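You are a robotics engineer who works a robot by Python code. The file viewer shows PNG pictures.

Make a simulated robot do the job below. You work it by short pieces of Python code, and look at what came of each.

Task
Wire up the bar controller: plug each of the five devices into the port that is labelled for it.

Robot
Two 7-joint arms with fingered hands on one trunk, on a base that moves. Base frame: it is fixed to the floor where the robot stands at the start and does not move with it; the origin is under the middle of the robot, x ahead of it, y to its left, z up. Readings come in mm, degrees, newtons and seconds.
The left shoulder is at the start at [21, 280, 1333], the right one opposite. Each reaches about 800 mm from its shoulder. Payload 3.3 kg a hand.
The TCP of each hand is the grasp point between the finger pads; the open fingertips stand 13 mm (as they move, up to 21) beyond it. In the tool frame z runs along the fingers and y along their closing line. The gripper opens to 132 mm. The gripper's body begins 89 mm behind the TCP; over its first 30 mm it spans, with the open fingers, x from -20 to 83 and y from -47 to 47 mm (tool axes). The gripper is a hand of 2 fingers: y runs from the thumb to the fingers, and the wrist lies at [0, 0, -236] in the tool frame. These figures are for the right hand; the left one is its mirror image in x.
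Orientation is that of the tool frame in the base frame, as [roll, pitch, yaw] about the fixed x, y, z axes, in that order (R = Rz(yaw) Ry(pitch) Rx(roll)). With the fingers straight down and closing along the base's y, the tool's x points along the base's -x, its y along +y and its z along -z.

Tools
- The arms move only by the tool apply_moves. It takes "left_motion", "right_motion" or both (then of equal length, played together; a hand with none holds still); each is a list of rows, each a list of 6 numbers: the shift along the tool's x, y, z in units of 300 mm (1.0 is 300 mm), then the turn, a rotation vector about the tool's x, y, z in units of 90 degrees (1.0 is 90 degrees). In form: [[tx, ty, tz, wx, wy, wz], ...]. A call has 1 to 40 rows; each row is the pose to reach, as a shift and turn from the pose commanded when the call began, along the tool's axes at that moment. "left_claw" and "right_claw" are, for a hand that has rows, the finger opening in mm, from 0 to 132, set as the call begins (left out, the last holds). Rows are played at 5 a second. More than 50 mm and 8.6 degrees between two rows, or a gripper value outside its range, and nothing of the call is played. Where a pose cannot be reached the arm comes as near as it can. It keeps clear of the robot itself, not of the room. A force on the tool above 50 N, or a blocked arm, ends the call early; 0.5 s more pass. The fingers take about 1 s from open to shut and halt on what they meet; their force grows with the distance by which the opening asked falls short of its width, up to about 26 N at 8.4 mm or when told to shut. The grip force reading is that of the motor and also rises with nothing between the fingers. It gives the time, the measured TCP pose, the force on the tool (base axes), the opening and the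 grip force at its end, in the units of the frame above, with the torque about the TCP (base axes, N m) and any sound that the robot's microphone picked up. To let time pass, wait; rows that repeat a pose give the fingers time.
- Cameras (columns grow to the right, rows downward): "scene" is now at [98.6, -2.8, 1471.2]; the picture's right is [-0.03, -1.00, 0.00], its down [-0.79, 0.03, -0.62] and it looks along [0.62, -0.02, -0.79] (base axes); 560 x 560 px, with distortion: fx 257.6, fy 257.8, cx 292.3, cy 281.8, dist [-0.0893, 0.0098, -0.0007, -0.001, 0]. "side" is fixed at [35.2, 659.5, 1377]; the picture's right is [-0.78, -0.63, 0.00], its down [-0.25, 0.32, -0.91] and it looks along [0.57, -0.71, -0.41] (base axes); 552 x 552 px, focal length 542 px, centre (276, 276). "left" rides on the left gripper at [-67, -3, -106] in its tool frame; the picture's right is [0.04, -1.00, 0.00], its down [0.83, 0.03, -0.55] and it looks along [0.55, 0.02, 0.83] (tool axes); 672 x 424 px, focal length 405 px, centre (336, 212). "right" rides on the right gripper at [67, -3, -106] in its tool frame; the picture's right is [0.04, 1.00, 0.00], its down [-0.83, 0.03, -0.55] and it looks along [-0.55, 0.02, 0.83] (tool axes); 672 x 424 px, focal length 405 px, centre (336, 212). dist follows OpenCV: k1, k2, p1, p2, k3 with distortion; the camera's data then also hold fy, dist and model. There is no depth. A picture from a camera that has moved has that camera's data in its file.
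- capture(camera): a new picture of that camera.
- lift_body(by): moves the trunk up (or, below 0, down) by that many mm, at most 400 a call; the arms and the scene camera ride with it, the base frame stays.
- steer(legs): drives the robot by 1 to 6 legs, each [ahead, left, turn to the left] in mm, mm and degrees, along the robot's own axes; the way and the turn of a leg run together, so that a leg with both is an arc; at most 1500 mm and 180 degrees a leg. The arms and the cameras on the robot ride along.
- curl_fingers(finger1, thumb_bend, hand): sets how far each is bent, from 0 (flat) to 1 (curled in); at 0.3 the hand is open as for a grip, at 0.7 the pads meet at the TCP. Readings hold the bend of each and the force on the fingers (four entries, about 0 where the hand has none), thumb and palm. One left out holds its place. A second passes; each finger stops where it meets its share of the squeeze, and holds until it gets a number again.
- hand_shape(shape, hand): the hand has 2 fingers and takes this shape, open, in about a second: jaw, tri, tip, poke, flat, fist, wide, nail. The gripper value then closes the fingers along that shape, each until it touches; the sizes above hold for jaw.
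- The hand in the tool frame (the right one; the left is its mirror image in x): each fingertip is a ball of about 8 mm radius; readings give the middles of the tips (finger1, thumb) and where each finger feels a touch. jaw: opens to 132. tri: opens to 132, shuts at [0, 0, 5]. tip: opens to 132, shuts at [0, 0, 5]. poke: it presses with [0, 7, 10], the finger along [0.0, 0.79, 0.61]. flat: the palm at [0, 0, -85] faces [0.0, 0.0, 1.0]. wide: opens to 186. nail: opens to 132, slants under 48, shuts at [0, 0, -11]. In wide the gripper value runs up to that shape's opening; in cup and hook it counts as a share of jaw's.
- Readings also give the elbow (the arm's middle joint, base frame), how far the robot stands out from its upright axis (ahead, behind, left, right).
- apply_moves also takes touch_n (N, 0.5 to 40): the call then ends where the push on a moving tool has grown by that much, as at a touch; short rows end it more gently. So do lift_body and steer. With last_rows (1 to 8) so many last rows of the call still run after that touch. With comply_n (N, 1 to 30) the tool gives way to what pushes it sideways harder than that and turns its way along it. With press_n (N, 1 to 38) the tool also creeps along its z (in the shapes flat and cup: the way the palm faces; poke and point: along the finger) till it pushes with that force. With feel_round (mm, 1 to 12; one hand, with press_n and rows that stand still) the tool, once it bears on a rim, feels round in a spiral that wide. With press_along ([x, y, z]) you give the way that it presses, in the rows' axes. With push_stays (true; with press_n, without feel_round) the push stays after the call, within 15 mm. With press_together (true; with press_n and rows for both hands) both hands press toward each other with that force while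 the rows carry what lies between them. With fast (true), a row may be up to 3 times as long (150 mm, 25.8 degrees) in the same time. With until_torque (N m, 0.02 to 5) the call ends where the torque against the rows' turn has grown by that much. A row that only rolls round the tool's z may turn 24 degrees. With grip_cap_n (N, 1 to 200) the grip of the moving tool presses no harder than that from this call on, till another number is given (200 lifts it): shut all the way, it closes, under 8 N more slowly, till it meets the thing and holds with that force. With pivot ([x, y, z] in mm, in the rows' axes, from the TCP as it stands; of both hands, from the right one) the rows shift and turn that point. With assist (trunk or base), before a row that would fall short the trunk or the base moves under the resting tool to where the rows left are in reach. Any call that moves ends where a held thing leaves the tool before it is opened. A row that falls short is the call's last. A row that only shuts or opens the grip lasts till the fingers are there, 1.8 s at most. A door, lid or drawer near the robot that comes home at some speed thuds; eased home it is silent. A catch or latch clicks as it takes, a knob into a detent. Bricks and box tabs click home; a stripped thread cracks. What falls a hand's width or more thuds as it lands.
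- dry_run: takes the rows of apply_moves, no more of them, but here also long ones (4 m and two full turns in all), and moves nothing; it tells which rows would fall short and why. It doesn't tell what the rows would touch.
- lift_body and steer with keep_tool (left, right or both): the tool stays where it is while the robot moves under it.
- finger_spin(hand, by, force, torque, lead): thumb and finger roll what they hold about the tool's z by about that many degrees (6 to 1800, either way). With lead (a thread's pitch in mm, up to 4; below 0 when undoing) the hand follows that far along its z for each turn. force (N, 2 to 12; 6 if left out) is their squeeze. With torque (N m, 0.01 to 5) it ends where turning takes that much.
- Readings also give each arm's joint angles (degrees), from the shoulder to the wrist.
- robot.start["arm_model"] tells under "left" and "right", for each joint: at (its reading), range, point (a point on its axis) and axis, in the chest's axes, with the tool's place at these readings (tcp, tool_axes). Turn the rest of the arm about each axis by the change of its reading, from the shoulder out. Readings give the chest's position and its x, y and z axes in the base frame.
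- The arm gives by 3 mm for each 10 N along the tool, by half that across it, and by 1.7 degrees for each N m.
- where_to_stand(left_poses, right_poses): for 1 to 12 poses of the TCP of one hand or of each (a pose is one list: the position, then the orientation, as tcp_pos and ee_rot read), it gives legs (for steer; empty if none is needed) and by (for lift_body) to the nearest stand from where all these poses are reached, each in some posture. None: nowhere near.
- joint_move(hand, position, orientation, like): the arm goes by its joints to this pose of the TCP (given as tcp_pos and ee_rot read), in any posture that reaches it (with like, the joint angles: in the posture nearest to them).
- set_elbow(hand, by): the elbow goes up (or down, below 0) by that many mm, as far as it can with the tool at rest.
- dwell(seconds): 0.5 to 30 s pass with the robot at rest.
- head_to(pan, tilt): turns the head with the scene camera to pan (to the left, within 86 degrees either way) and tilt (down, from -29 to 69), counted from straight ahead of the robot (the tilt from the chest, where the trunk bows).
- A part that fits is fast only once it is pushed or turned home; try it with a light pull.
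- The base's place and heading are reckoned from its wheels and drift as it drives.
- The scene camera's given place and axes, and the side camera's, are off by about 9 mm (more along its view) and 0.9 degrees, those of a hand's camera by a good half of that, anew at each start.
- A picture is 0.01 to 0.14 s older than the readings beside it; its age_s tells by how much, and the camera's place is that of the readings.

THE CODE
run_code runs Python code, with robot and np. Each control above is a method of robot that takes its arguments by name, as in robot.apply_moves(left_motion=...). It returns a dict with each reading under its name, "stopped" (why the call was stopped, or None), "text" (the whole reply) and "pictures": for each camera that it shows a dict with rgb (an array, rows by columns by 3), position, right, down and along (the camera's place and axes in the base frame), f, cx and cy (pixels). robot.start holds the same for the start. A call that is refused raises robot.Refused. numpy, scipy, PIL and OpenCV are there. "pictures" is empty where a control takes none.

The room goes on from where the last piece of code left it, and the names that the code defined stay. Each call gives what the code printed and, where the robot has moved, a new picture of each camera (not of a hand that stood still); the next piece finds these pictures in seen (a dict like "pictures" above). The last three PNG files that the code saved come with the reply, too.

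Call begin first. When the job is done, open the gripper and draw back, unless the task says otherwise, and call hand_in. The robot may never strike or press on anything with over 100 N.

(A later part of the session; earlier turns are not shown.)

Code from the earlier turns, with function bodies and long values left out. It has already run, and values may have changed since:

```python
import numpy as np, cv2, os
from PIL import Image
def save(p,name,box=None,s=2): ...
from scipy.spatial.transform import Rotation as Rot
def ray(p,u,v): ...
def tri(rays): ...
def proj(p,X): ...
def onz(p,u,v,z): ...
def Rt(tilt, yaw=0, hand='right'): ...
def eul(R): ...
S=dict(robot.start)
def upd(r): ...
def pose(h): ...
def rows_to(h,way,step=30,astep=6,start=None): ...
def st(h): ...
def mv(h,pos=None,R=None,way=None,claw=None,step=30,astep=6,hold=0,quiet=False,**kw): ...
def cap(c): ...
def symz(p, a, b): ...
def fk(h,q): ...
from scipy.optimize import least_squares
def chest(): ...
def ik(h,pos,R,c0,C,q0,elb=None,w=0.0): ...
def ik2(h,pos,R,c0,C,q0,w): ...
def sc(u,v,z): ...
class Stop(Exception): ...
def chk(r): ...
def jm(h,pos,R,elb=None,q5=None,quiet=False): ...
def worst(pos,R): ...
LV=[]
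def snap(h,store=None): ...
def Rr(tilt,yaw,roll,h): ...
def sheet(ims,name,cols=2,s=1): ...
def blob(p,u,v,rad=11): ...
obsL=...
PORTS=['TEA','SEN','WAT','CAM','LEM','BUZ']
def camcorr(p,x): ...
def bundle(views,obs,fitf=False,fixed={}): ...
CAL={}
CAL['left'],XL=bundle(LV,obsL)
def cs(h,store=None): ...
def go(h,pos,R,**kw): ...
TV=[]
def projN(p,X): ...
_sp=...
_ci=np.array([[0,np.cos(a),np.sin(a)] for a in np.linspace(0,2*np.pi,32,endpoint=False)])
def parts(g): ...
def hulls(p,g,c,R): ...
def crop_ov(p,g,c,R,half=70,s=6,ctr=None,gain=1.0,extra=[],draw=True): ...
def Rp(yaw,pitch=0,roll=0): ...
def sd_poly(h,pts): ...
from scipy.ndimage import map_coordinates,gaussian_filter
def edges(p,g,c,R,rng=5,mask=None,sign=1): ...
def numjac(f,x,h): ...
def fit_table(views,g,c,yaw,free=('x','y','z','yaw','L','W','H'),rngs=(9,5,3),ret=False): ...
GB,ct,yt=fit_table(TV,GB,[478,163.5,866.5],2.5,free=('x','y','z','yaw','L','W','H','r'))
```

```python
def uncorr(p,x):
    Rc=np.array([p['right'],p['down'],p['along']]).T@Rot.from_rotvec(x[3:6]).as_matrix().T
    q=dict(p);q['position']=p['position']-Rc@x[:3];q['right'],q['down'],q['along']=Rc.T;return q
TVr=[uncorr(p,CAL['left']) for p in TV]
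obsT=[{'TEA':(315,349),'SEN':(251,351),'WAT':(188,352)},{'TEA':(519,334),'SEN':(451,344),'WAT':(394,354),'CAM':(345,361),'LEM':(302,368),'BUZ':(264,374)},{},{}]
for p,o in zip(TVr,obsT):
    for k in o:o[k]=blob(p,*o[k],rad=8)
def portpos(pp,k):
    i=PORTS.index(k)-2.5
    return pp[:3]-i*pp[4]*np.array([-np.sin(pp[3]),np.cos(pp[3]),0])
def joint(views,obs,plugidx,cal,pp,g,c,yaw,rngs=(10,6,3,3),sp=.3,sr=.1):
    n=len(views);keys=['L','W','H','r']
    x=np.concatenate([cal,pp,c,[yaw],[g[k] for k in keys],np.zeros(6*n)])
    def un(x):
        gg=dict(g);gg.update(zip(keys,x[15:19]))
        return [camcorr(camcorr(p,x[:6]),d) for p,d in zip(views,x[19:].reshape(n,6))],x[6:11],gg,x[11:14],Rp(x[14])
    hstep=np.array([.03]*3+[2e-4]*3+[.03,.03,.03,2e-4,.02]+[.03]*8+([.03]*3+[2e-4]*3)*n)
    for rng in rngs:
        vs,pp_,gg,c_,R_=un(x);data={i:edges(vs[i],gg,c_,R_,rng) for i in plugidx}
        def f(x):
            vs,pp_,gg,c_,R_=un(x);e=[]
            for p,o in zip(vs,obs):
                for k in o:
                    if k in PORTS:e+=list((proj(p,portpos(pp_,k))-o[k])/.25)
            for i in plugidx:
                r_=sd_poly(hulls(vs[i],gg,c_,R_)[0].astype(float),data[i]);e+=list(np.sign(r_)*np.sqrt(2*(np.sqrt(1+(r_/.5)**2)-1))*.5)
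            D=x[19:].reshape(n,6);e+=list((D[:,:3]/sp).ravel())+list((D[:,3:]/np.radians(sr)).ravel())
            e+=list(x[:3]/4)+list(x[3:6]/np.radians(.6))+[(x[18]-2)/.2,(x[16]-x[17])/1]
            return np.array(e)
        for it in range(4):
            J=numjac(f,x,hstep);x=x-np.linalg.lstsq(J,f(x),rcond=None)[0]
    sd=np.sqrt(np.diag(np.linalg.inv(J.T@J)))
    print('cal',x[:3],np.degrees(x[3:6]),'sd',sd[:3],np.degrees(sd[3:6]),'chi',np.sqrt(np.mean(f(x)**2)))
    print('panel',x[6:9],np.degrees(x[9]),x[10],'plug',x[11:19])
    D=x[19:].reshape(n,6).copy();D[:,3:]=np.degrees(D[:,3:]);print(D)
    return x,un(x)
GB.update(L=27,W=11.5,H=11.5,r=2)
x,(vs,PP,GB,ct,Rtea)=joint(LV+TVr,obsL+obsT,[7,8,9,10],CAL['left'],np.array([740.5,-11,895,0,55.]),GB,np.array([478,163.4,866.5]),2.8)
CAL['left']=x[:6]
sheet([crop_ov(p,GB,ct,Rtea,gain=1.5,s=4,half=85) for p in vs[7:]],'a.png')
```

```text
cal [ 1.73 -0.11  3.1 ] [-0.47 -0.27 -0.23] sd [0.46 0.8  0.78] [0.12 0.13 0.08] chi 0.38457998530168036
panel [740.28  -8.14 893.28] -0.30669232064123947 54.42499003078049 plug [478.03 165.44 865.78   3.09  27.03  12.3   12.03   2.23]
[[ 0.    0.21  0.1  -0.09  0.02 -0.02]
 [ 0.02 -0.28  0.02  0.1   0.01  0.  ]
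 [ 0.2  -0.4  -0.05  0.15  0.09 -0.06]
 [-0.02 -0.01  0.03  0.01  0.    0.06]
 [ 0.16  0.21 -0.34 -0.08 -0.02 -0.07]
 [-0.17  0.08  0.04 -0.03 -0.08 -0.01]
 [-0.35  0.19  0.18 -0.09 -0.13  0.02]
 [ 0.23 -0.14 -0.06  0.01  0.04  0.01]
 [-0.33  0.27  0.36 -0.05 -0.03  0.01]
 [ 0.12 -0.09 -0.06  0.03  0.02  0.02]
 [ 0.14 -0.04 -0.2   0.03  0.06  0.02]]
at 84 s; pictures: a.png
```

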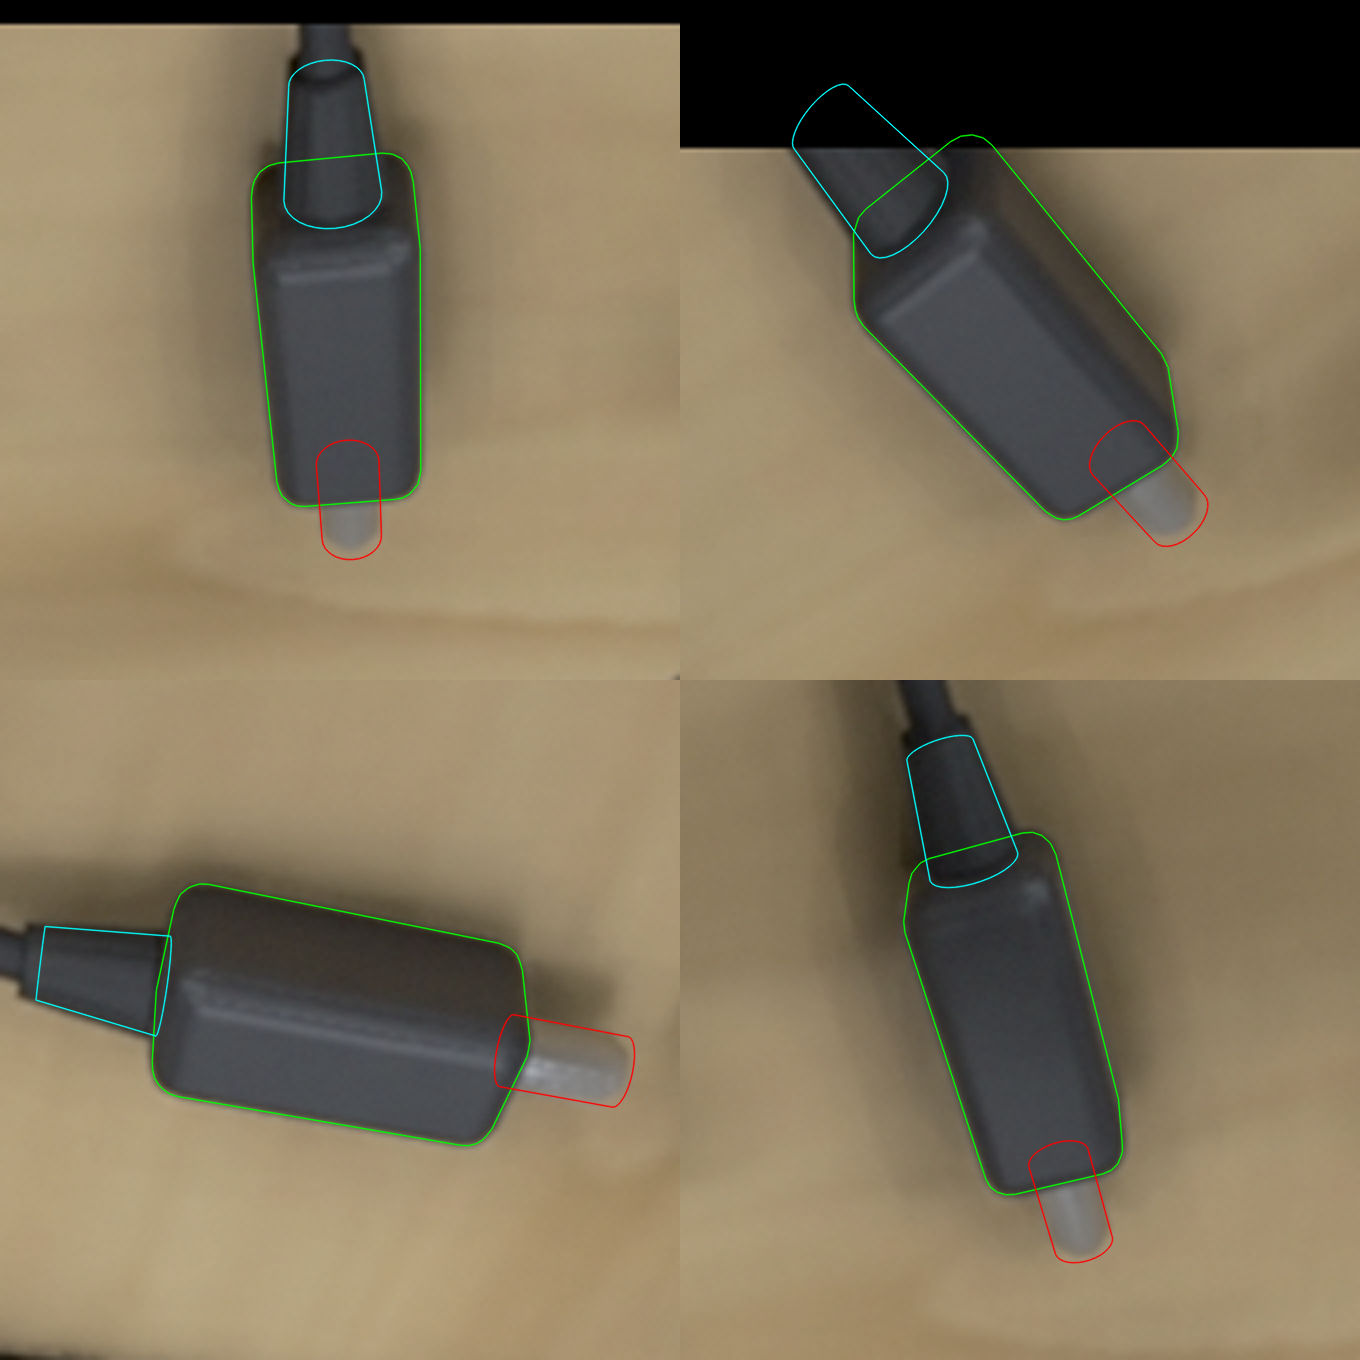

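```python
ZT=859.7
def tipsmid(h):
    p,R=pose(h);t=np.array(S[h+'_fingertips']);return p+R@t.mean(0),t
Rg=Rt(20,3.1,'left')
go('left',ct+[0,0,35]-Rg@[0,0,5],Rg,claw=28,hold=5)
print(tipsmid('left'))
go('left',np.array([ct[0],ct[1],ZT+13])-Rg@[0,0,5],Rg,hold=3,step=8)
print(tipsmid('left'))
pl=cs('left')
m,t=tipsmid('left');p,R=pose('left')
Image.fromarray(crop_ov(pl,GB,ct,Rtea,half=130,s=4,gain=1.5,extra=[p+R@t[0],p+R@t[1],m])).save('a.png')
```

```text
left pos [475.9 165.5 904.6] rot [-179.9  -20.3    2.9] F [0.2 0.1 0.2] grip 27.4 0.0 elbow [ 468.6  310.7 1282.8] q [  83.5    7.2 -121.   118.1  -73.7  -39.2  116.1] out [498.0, 296.0, 364.0, 338.0] stop None t 85.3
(array([477.97, 166.41, 900.32]), array([[  0.5,  21.1,   4.9],
       [  0.5, -22.7,   4.6]]))
left pos [476.3 164.7 877.9] rot [-179.8  -20.2    3. ] F [0.7 0.2 0. ] grip 27.4 0.1 elbow [ 464.4  316.2 1261.9] q [  79.4    7.7 -122.7  113.2  -69.6  -42.3  110.3] out [498.0, 296.0, 365.0, 338.0] stop None t 86.8
(array([478.36, 165.63, 873.62]), array([[  0.5,  21.1,   4.9],
       [  0.5, -22.7,   4.6]]))
at 87 s; pictures: scene, left, side, a.png
```

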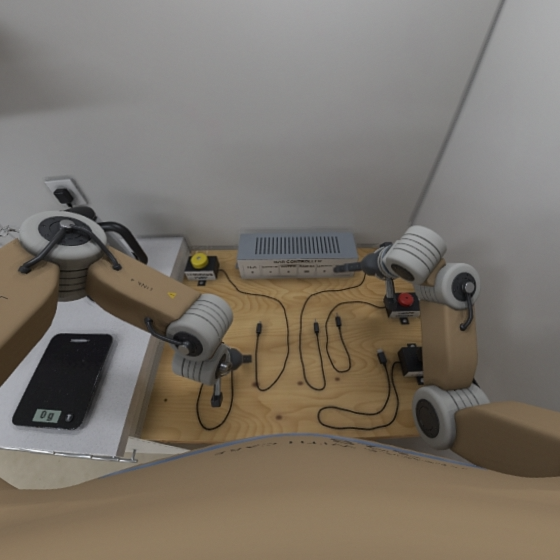

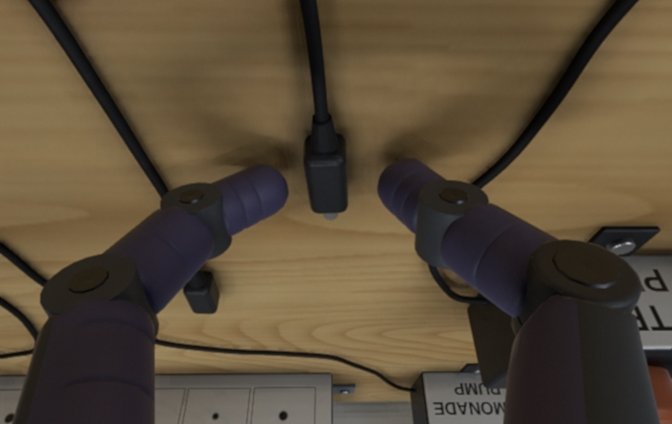

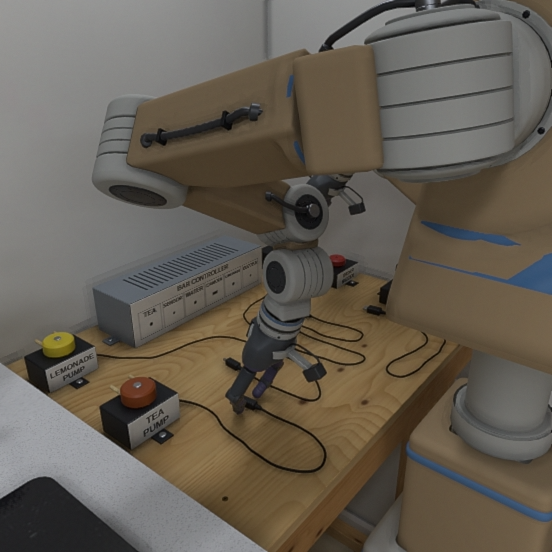

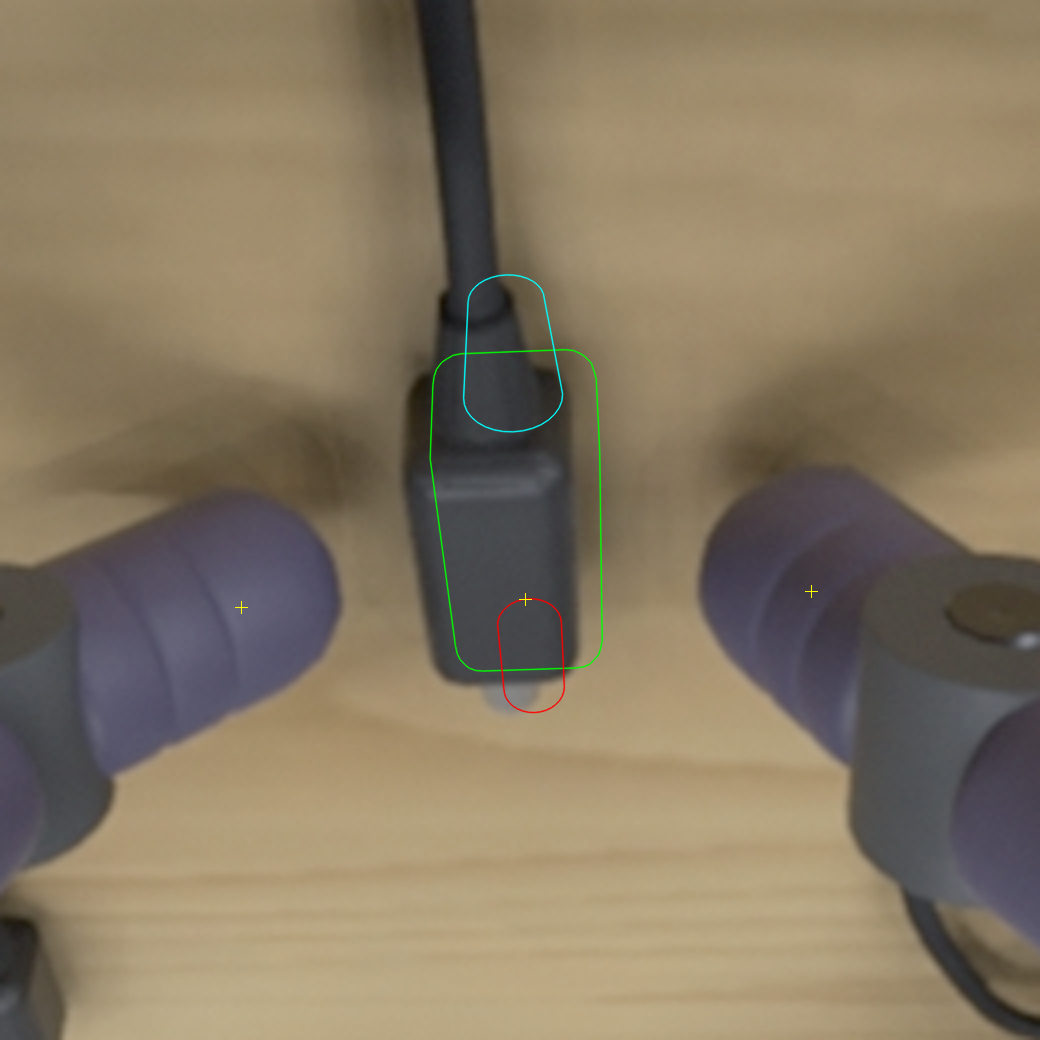

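```python
_,c1,y1=fit_table([pl],GB,ct,3.1,free=('x','y','yaw'))
m,t=tipsmid('left');p,R=pose('left')
d=c1-m;d[2]=0;print(d)
chk(mv('left',p+d,Rt(20,y1,'left'),hold=2))
p,R=pose('left')
r=mv('left',p+[0,0,-10],R,step=1,touch_n=2.0)
print(tipsmid('left'),S['left_finger forces'])
pl=cs('left');_,c1,y1=fit_table([pl],GB,c1,y1,free=('x','y','yaw'))
m,t=tipsmid('left');p,R=pose('left')
Image.fromarray(crop_ov(pl,GB,c1,Rp(y1),half=100,s=4,gain=1.5,extra=[p+R@t[0],p+R@t[1],m])).save('a.png')
```

```text
{'x': 479.81, 'y': 163.44, 'yaw': 3.26} rms 0.299 [85]
[ 1.44 -2.19  0.  ]
left pos [477.6 162.5 878.6] rot [-179.8  -19.7    3.5] F [-0.4  0.2  0.5] grip 27.4 0.0 elbow [ 465.7  312.  1266.4] q [  79.5    7.5 -122.1  112.3  -69.5  -41.   110. ] out [498.0, 296.0, 363.0, 338.0] stop None t 87.5
left pos [478.9 162.9 875.7] rot [-179.8  -19.7    3.4] F [-0.8  0.   1.2] grip 27.8 0.0 elbow [ 466.5  312.8 1262.3] q [  79.1    7.5 -122.3  111.5  -68.9  -41.2  109.1] out [498.0, 296.0, 363.0, 338.0] stop stopped in row 5 (left hand): the force on the tool changed by as much as was asked; the commanded pose now lies on the row's line, as far along as the tool got t 89.0
(array([480.67, 163.52, 871.25]), array([[ -0.1,  21.7,   5. ],
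       [  0.5, -22.7,   4.6]])) [0.2, 0.0, 0.1, 0.1, 1.4, 0.1]
{'x': 478.27, 'y': 163.53, 'yaw': 3.14} rms 0.279 [88]
at 89 s; pictures: scene, side, a.png
```

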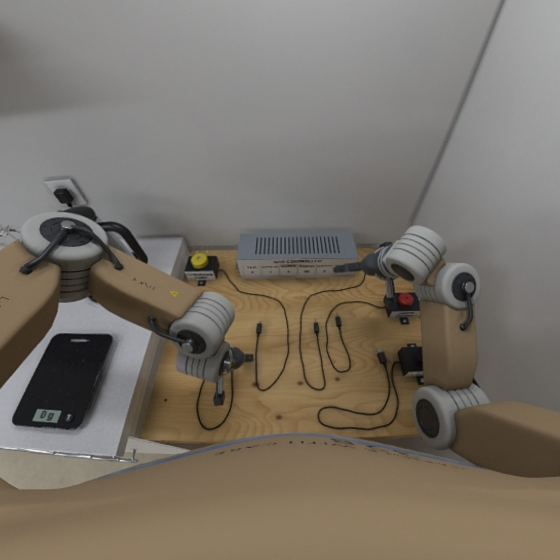

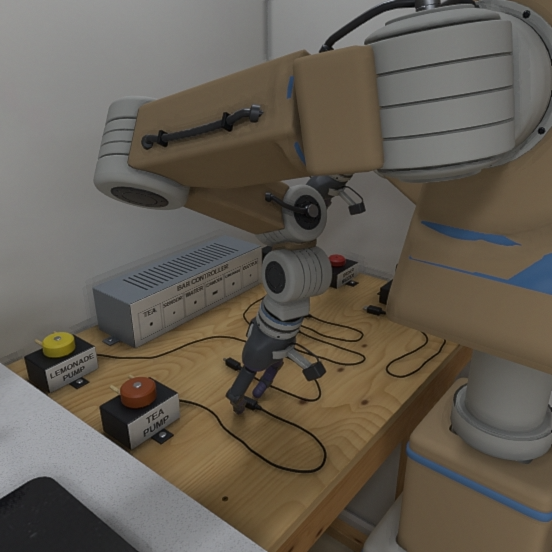

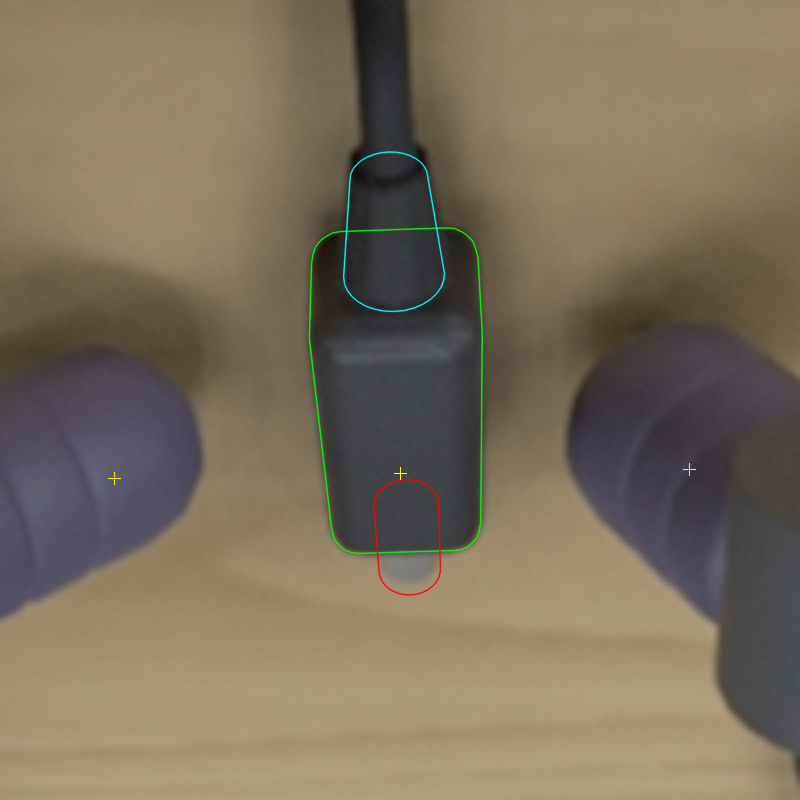

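```python
Rc=np.array([pl['right'],pl['down'],pl['along']]).T
dW=np.array([-0.4,1.0,3.3])
CAL['left']=CAL['left'].copy();CAL['left'][:3]+=Rc.T@dW;print(CAL['left'][:3])
ZT=863.0;PP[:3]+=dW;c1=c1+dW
m,t=tipsmid('left');p,R=pose('left');d=c1-m+[-.5,0,0];d[2]=2;print(d)
chk(mv('left',way=[(p+[0,0,2],R),(p+d,R)],hold=2))
p,R=pose('left')
r=mv('left',p+[0,0,-6],R,step=.7,touch_n=2.0)
print(tipsmid('left'),S['left_finger forces'])
def still(h,n=1,claw=None,**kw):
    a={h+'_motion':[[0.]*6]*n}
    if claw is not None:a[h+'_claw']=claw
    r=upd(robot.apply_moves(**a,**kw));st(h);return r
r=still('left',6,claw=0)
print(tipsmid('left'),S['left_finger forces'],[l for l in r['text'].split('\n') if 'touch' in l or 'sound' in l])
pl=cs('left')
m,t=tipsmid('left');p,R=pose('left')
Image.fromarray(crop_ov(pl,GB,c1,Rp(y1),half=100,s=4,gain=1.5,extra=[p+R@t[0],p+R@t[1],m])).save('a.png')
```

```text
[2.77 2.31 0.84]
[-3.3   1.01  2.  ]
left pos [474.9 163.  878.6] rot [-179.8  -19.7    3.4] F [ 0.  -0.7 -0.4] grip 28.4 0.0 elbow [ 466.5  312.8 1262.3] q [  79.2    7.5 -122.2  112.7  -69.9  -41.5  110.6] out [498.0, 296.0, 363.0, 338.0] stop None t 89.9
left pos [475.4 164.  875.5] rot [-179.8  -19.7    3.4] F [0.  0.2 1.7] grip 28.3 0.0 elbow [ 463.4  313.9 1260.3] q [  78.8    7.4 -122.3  112.2  -69.6  -41.6  110.1] out [498.0, 296.0, 363.0, 338.0] stop stopped in row 6 (left hand): the force on the tool changed by as much as was asked; the commanded pose now lies on the row's line, as far along as the tool got t 91.6
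(array([477.17, 164.62, 871.05]), array([[ -0.1,  21.7,   5. ],
       [  0.5, -22.7,   4.6]])) [0.2, 0.0, 0.0, 0.0, 1.2, 0.1]
left pos [475.5 164.2 875.6] rot [179.8 -19.5   3.4] F [0.4 0.4 0.1] grip 10.1 11.7 elbow [ 465.8  315.4 1260.2] q [  78.9    8.  -122.3  112.5  -68.9  -41.9  109.5] out [498.0, 296.0, 366.0, 338.0] stop None t 93.3
(array([477.1 , 162.88, 871.32]), array([[  0.4,  13.3,   4.7],
       [ -0.4, -10.5,   4.4]])) [10.2, 0.1, 0.0, 0.1, 10.2, 0.0] ['left_touch: [[0.0, 7.8, 5.3], [-0.3, -4.9, 6.0]]']
at 93 s; pictures: scene, left, side, a.png
```

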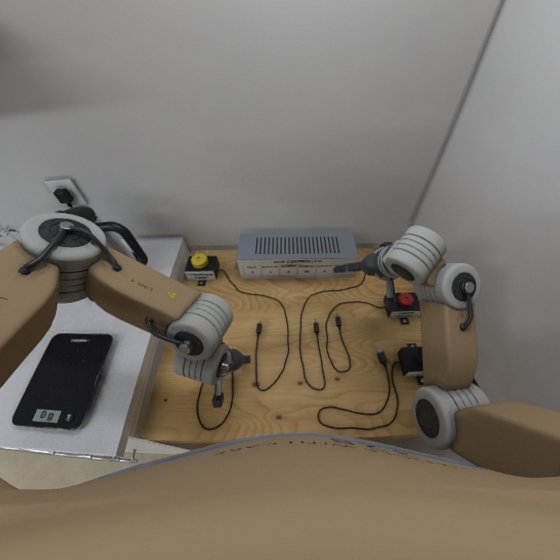

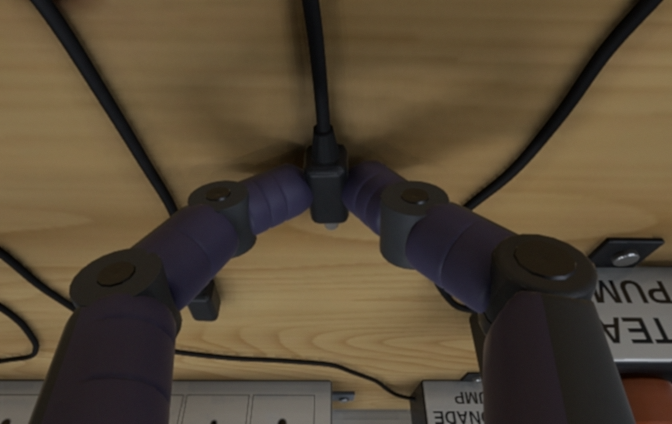

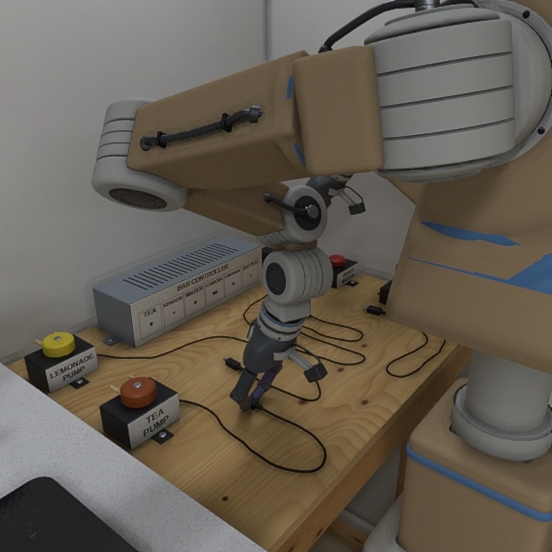

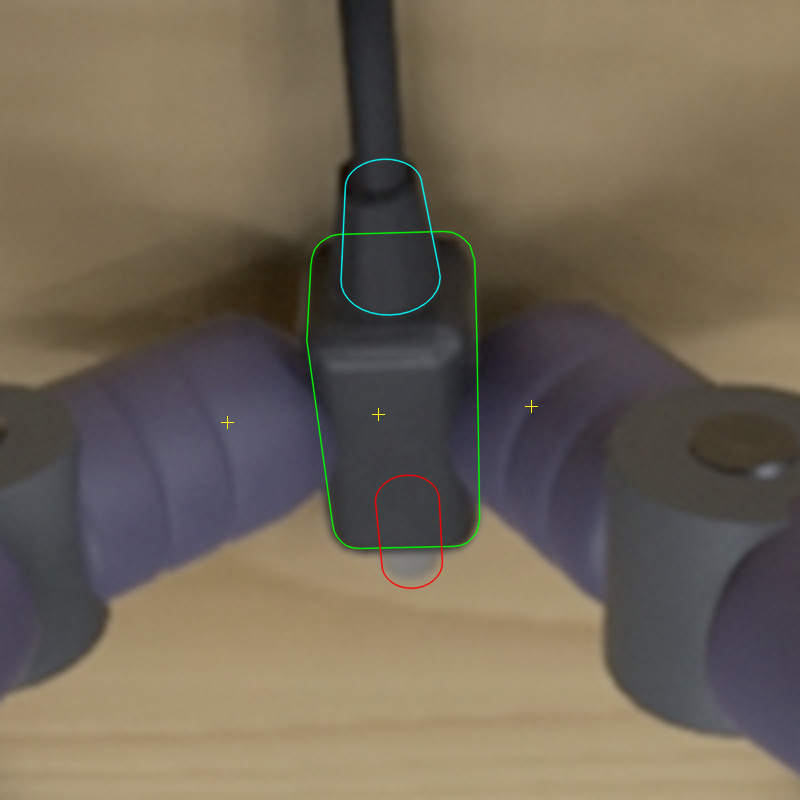

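```python
p,R=pose('left')
G0=pl
plug_t=(R.T@(c1-p),R.T@Rp(y1));print(plug_t[0])
chk(mv('left',p+[0,0,35],R,step=6,hold=2))
def held(h,pt):
    p,R=pose(h);return p+R@pt[0],R@pt[1]
def touch(r): return [l for l in r['text'].split('\n') if 'touch' in l or 'sound' in l or 'hear' in l]
pl=cs('left')
c,Rq=held('left',plug_t);print(S['left_fingertips'],S['left_finger forces'])
Image.fromarray(crop_ov(pl,GB,c,Rq,half=70,s=6,gain=1.5)).save('a.png')
save(cap('side'),'b.png',(190,330,310,440),8)
```

```text
[ 0.08 -0.22  6.94]
left pos [474.6 164.4 909.2] rot [179.8 -19.5   3.4] F [ 0.1 -0.5  0.1] grip 9.2 11.6 elbow [ 469.7  306.5 1298.5] q [  86.4    6.2 -122.8  119.   -71.1  -36.9  117.4] out [498.0, 296.0, 360.0, 338.0] stop None t 95.1
[[0.4, 13.3, 4.7], [-0.4, -10.5, 4.4]] [10.2, 0.0, 0.0, 0.0, 10.1, 0.0]
at 95 s; pictures: scene, left, side, a.png, b.png
```

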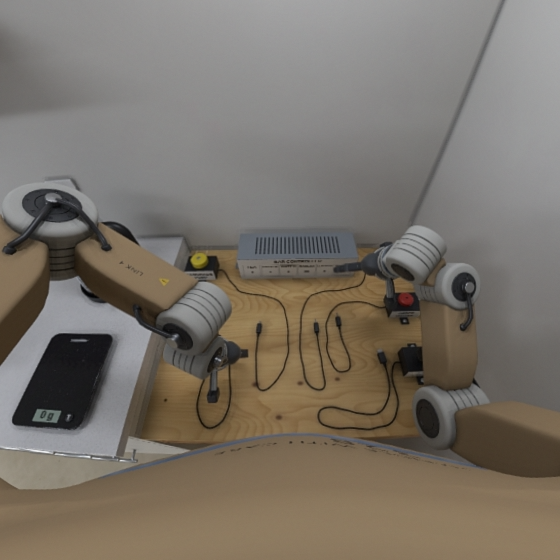

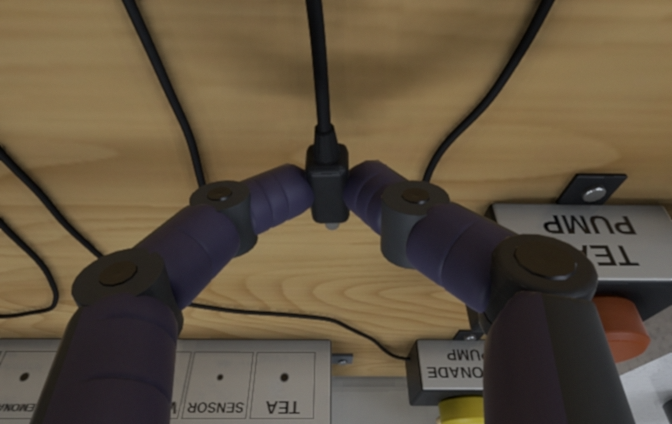

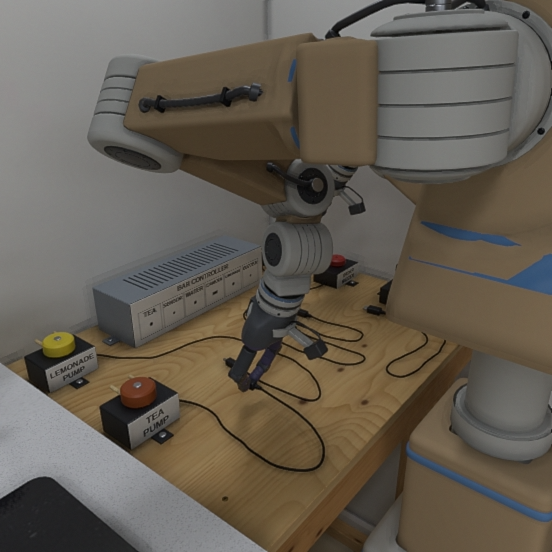

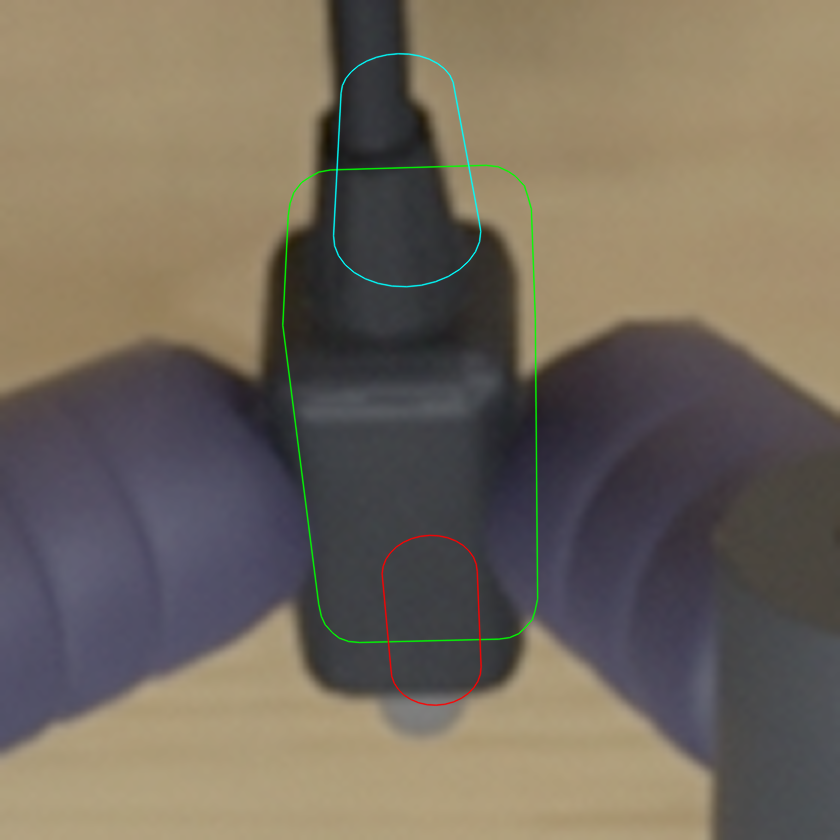

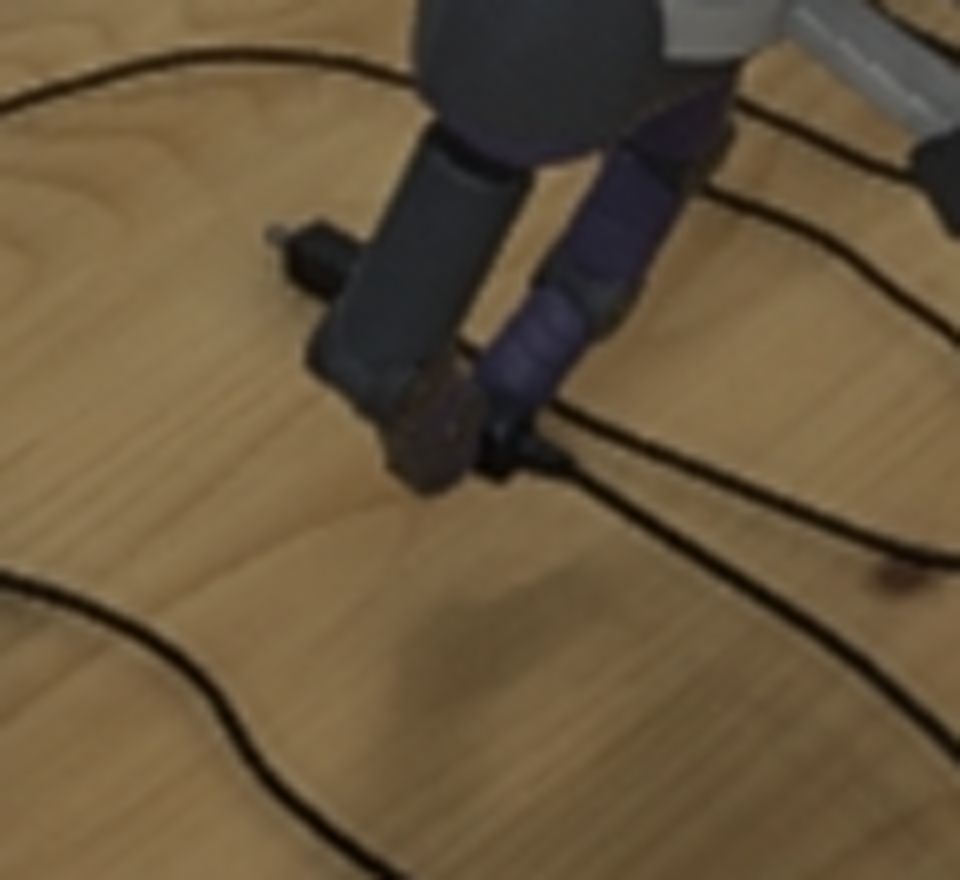

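```python
def cs(h,store=None,wait=0.5):
    if wait: upd(robot.dwell(seconds=wait))
    p=camcorr(snap(h),CAL[h])
    if store is not None: store.append(p)
    return p
def camR(p): return np.array([p['right'],p['down'],p['along']]).T
def tocam(p,c,R): return camR(p).T@(c-p['position']),camR(p).T@R
def fromcam(p,pc): return p['position']+camR(p)@pc[0],camR(p)@pc[1]
pl=cs('left');st('left');print(camR(pl).T@(pose('left')[0]-pl['position']),camR(G0).T@(G0['tcp']-G0['position']))
PC=tocam(G0,c1,Rp(y1))
def plug_to(h,pl,PC,c_des,R_des):
    c,Rq=fromcam(pl,PC);p,R=pose(h)
    dR=R_des@Rq.T
    return c_des+dR@(p-c),dR@R
port=portpos(PP,'TEA');print(port)
pos,R=plug_to('left',pl,PC,port+[-13.5-9.5-35,0,3],Rp(-0.3))
p0,R0=pose('left')
go('left',None,None,way=[(p0+[60,-5,5],R0),(pos,R)],step=15,hold=2)
pl=cs('left');st('left')
c,Rq=fromcam(pl,PC)
Image.fromarray(crop_ov(pl,GB,c,Rq,half=100,s=5,gain=1.3,extra=[port,portpos(PP,'SEN')])).save('a.png')
```

```text
left pos [474.7 164.4 909.3] rot [179.8 -19.5   3.4] F [ 0.2 -0.1  0.3] grip 9.2 11.2 elbow [ 469.7  306.5 1298.5] q [  86.4    6.2 -122.8  119.1  -71.2  -36.9  117.4] out [498.0, 296.0, 360.0, 338.0] stop None t 95.8
[ -1.58  -7.55 123.75] [ -2.51  -4.8  122.54]
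[740.61 128.92 896.58]
left pos [680.3 128.9 905.3] rot [179.8 -19.8   0.3] F [-0.1  0.5 -0.1] grip 9.2 12.2 elbow [ 471.9  271.6 1290.5] q [  85.1   -0.4 -121.5   61.2  -51.4   -8.4   66.4] out [534.0, 296.0, 343.0, 338.0] stop None t 99.7
left pos [679.7 128.7 903.7] rot [179.8 -19.9   0.3] F [0.1 0.2 0.5] grip 9.2 11.9 elbow [ 468.2  273.8 1293.3] q [  85.1   -0.3 -121.5   61.4  -51.4   -8.6   66.5] out [533.0, 296.0, 343.0, 338.0] stop None t 100.2
at 100 s; pictures: scene, left, side, a.png
```

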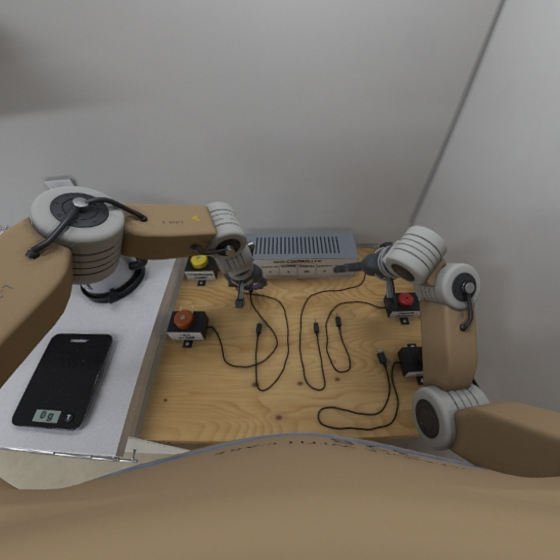

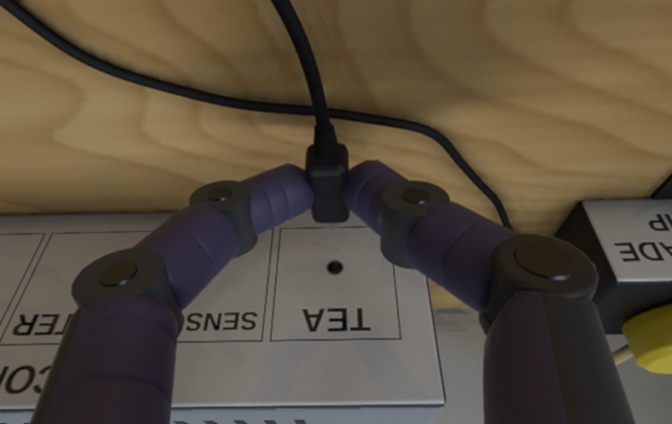

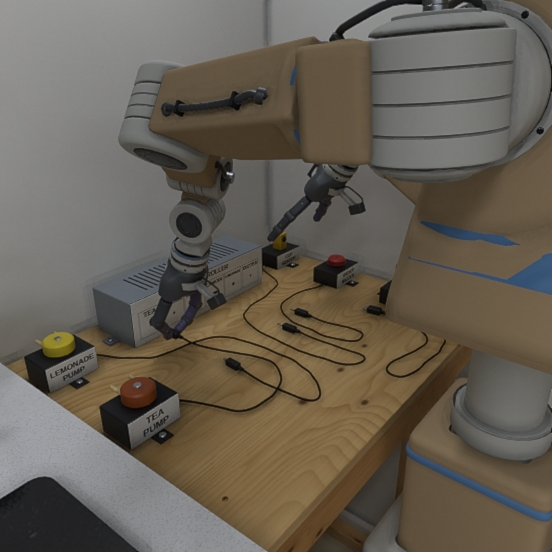

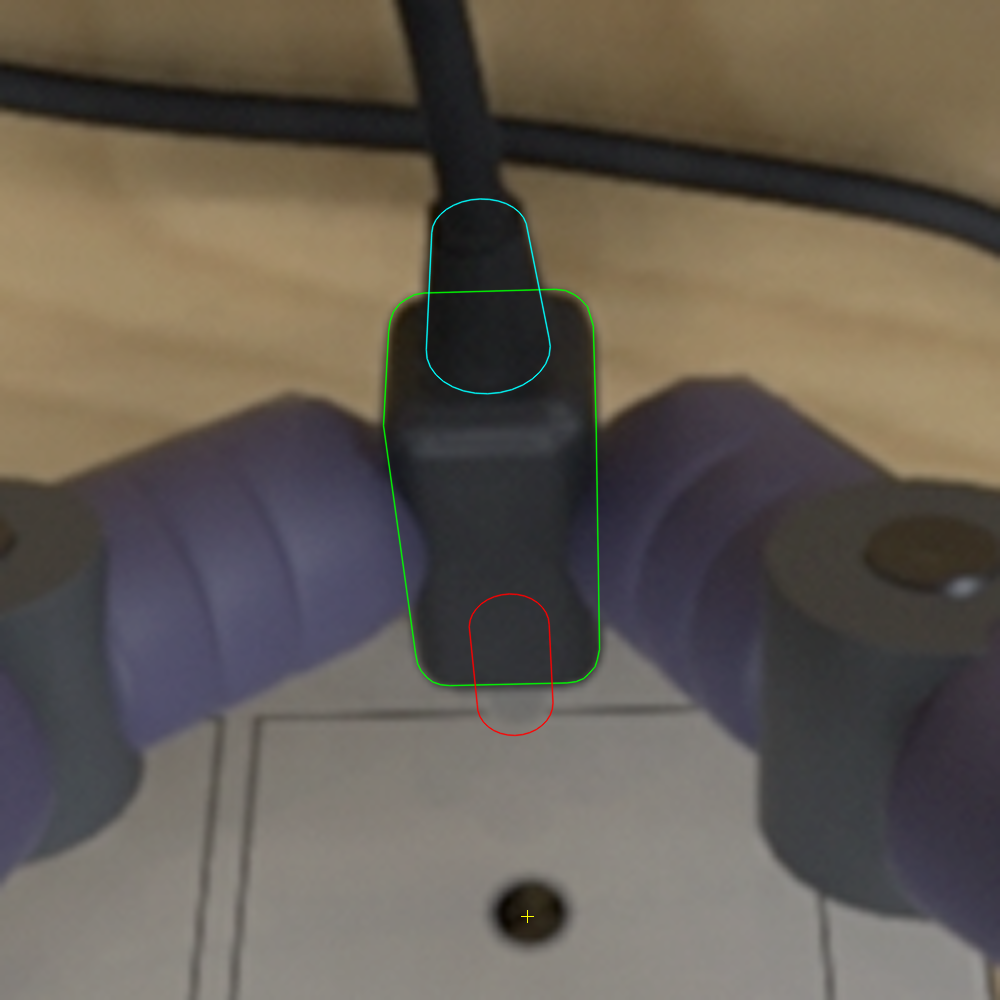

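```python
for p in LV+TVr: print((camR(p).T@(p['tcp']-p['position'])).round(1),end=' ')
print()
FR=np.array([25.2,25.2,-23.5,31.5])  # frame left,right,bottom,top about port
def ppt(pp,k,dy,dz): return portpos(pp,k)+dy*np.array([-np.sin(pp[3]),np.cos(pp[3]),0])+np.array([0,0,dz])
def frame_segs(pp,fr):
    out=[]
    for k in PORTS:
        a,b,c_,d=ppt(pp,k,fr[0],fr[2]),ppt(pp,k,-fr[1],fr[2]),ppt(pp,k,-fr[1],fr[3]),ppt(pp,k,fr[0],fr[3])
        out+=[(a,b),(b,c_),(c_,d),(d,a)]
    return out
def ridges(p,pp,fr,rng=3):
    img=gaussian_filter(p['rgb'].astype(float).mean(2),0.6);out=[]
    rb=p['rgb'][...,0].astype(float)-p['rgb'][...,2]
    for j,(A,B) in enumerate(frame_segs(pp,fr)):
        if min((A-p['position'])@p['along'],(B-p['position'])@p['along'])<30: continue
        a,b=proj(p,A),proj(p,B);L=np.linalg.norm(b-a)
        if L<25: continue
        e=(b-a)/L;n=np.array([e[1],-e[0]])
        for s_ in np.arange(5,L-5,4):
            t=np.arange(-rng-2,rng+2.01,.25);q=a+e*s_+t[:,None]*n
            if q.min()<3 or q[:,0].max()>669 or q[:,1].max()>421: continue
            v=np.mean([map_coordinates(img,[q[:,1]-.5+o*e[1],q[:,0]-.5+o*e[0]],order=3,prefilter=False) for o in(-1,0,1)],0)
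            if v.min()<62 or abs(rb[int(q[len(t)//2,1]),int(q[len(t)//2,0])])>28: continue
            rd=(v[:-16]+v[16:])/2-v[8:-8];tt=t[8:-8]
            ks=[k for k in range(1,len(rd)-1) if rd[k]>=rd[k-1] and rd[k]>=rd[k+1] and rd[k]>4 and abs(v[k]-v[k+16])<1.2*rd[k]+3]
            if not ks: continue
            k=min(ks,key=lambda k:abs(tt[k]));dd=(rd[k-1]-rd[k+1])/(2*(rd[k-1]-2*rd[k]+rd[k+1])-1e-9)
            out.append((j,*(a+e*s_+(tt[k]+.25*dd)*n)))
    return np.array(out)
def ridge_res(p,pp,fr,rg):
    sg=np.array(frame_segs(pp,fr));a=projN(p,sg[:,0])[rg[:,0].astype(int)];b=projN(p,sg[:,1])[rg[:,0].astype(int)]
    e=(b-a)/np.linalg.norm(b-a,axis=1)[:,None]
    return (rg[:,1]-a[:,0])*e[:,1]-(rg[:,2]-a[:,1])*e[:,0]
PP0=x[6:11].copy()
for rng in (3,2,1.5):
    RG=[ridges(p,PP0,FR,rng) for p in vs[:7]]
    s=least_squares(lambda f:np.concatenate([ridge_res(p,PP0+[f[4],0,0,0,0],f,g) for p,g in zip(vs[:7],RG)]+[[f[4]*.1]]),np.r_[FR,0],loss='soft_l1',f_scale=.3);FR=s.x[:4];print(s.x,np.median(abs(s.fun)),[len(g) for g in RG])
def draw_panel(p,pp,rg=None,s=2):
    im=cv2.resize(p['rgb'],None,fx=s,fy=s,interpolation=cv2.INTER_CUBIC)
    for A,B in frame_segs(pp,FR):
        for X in (A,B): cv2.circle(im,tuple(np.round(proj(p,X)*s-.5).astype(int).tolist()),3,(255,0,0),1)
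    if rg is not None:
        for j,u,v in rg: cv2.circle(im,(int(u*s),int(v*s)),1,(0,255,0),-1)
    return im
Image.fromarray(draw_panel(vs[2],PP0,RG[2])).save('a.png')
```

```text
[ -0.1  -2.  124.3] [ -0.   -2.7 123.7] [  0.3  -3.9 124.1] [ -0.5  -2.9 123.7] [ -0.5  -2.3 123.8] [ -0.7  -2.9 124.8] [  0.   -1.7 125.2] [ -1.8  -1.9 124.9] [ -0.2  -0.9 125.7] [  1.2  -1.5 124.2] [ -0.5  -2.1 125.7] 
[ 24.48  26.46 -24.6   31.44   0.69] 0.08662309035494675 [194, 200, 320, 136, 280, 193, 242]
[ 24.47  26.46 -24.6   28.87   0.69] 0.08923347352056954 [201, 207, 343, 138, 287, 197, 249]
[ 24.48  26.47 -24.59  28.32   0.68] 0.09135334299055076 [265, 272, 424, 194, 337, 249, 322]
at 100 s; pictures: a.png
```

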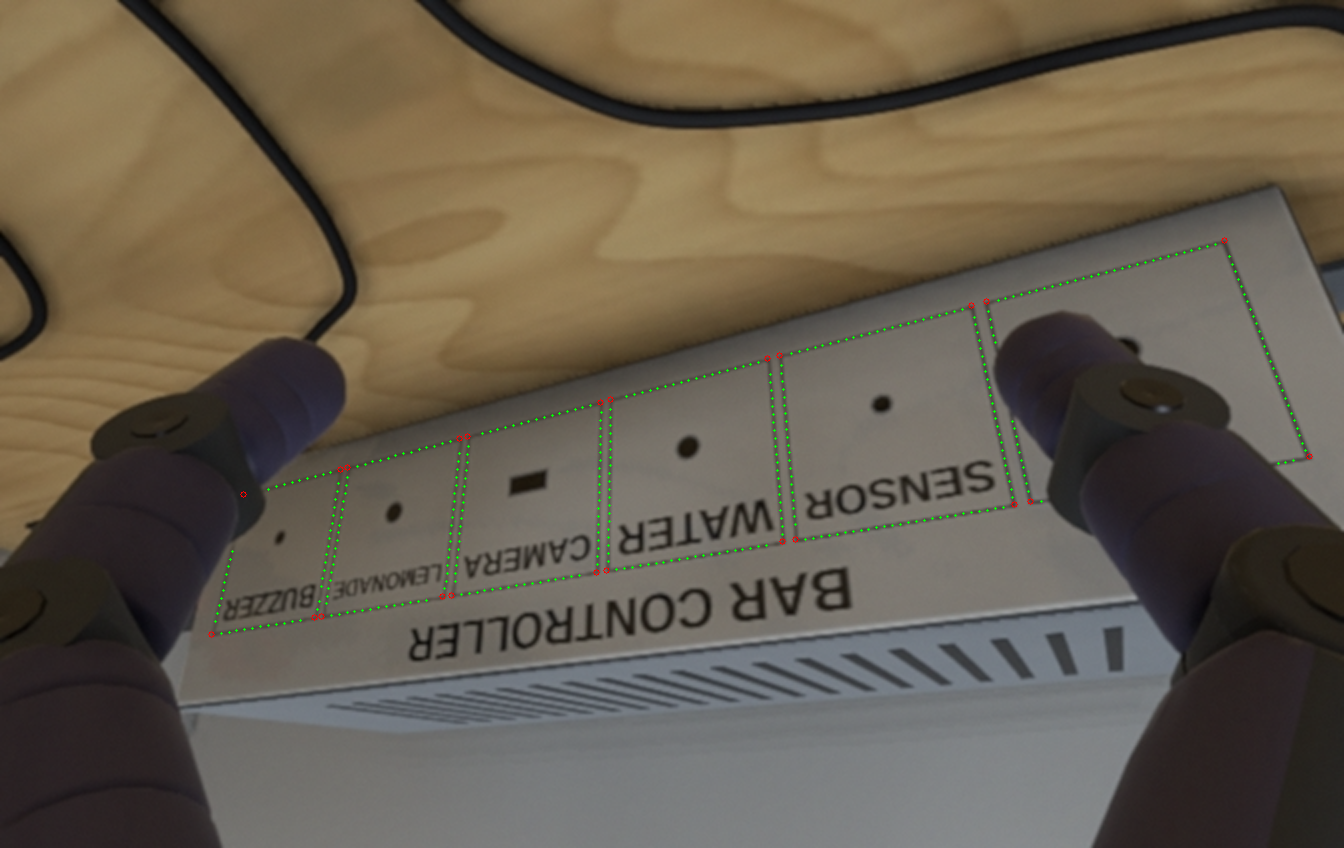

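```python
FOFF=np.array([0.68,0,0,0,0])
def panel_fix(p,ports=(),rngs=(4,2.5,1.5),verbose=True,d0=None):
    d=np.zeros(6) if d0 is None else d0
    ob={}
    for k in ports:
        ob[k]=blob(p,*proj(camcorr(p,d),portpos(PP,k)),rad=13)
    if ob:
        s=least_squares(lambda d:np.concatenate([(proj(camcorr(p,d),portpos(PP,k))-ob[k])/.3 for k in ob]+[d[:3]/1.5,d[3:]/np.radians(.3)]),d,x_scale=[1,1,1,.01,.01,.01]);d=s.x
    for rng in rngs:
        rg=ridges(camcorr(p,d),PP+FOFF,FR,rng)
        def f(d):
            q=camcorr(p,d);r_=ridge_res(q,PP+FOFF,FR,rg);r_=r_/np.sqrt(1+(r_/.4)**2)**.9
            return np.concatenate([r_/.5]+[(proj(q,portpos(PP,k))-ob[k])/.3 for k in ob]+[d[:3]/3,d[3:]/np.radians(.5)])
        s=least_squares(f,d,x_scale=[1,1,1,.01,.01,.01]);d=s.x
    q=camcorr(p,d);r_=ridge_res(q,PP+FOFF,FR,rg)
    if verbose:print('fix',d[:3],np.degrees(d[3:]),'n',len(rg),'med',round(np.median(abs(r_)),2),{k:(proj(q,portpos(PP,k))-ob[k]).round(1) for k in ob})
    return q
def tiprel(q,PC,g,k):
    c,Rq=fromcam(q,PC);Rn=Rp(np.degrees(PP[3]))
    tip=c+Rq[:,0]*(g['L']/2+g['Lt'])
    return Rn.T@(tip-portpos(PP,k)),Rot.from_matrix(Rn.T@Rq).as_euler('xyz',degrees=True)
def align(h,q,PC,g,k,gap,rot=True,roll=0,off=(0,0),**kw):
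    Rn=Rp(np.degrees(PP[3]));c,Rq=fromcam(q,PC)
    tip=c+Rq[:,0]*(g['L']/2+g['Lt']);des=portpos(PP,k)+Rn@np.array([-gap,off[0],off[1]])
    dR=(Rn@Rp(0,0,roll))@Rq.T if rot else np.eye(3)
    p,R=pose(h)
    # lever from the tip to the tcp
    return go(h,p+(des-tip)+(dR-np.eye(3))@(p-tip),dR@R,**kw)
q=panel_fix(pl,['TEA']);print(tiprel(q,PC,GB,'TEA'))
align('left',q,PC,GB,'TEA',10,step=8,hold=1)
pl=cs('left');q=panel_fix(pl,['TEA']);print(tiprel(q,PC,GB,'TEA'))
def show(q,PC,g,k,name='a.png',half=70,s=7):
    c,Rq=fromcam(q,PC)
    Image.fromarray(np.hstack([crop_ov(q,g,c,Rq,half=half,s=s,gain=1.4,extra=[portpos(PP,k)],ctr=proj(q,c)+[0,15]),crop_ov(q,g,c,Rq,half=half,s=s,gain=1.4,draw=False,ctr=proj(q,c)+[0,15])])).save(name)
show(q,PC,GB,'TEA',s=5)
```

```text
fix [-5.   -0.   -4.37] [ 0.07  1.27 -0.9 ] n 101 med 0.08 {'TEA': array([ 0.9, -0.1])}
(array([-39.4 ,  -1.21,   4.24]), array([ 0.14, -0.09,  1.71]))
left pos [709.8 130.6 900.1] rot [179.9 -19.6  -1.5] F [-0.4 -0.7 -0.3] grip 9.2 12.1 elbow [ 464.7  247.2 1276.4] q [  82.8   -4.7 -123.9   46.5  -48.9   -0.4   58.1] out [564.0, 296.0, 339.0, 339.0] stop None t 101.4
fix [-0.14 -0.16 -2.  ] [-0.01  0.24 -0.15] n 31 med 0.02 {'TEA': array([ 0., -0.])}
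(array([-7.34,  1.07, -0.12]), array([ 0.18, -0.06, -1.13]))
at 102 s; pictures: scene, left, side, a.png
```

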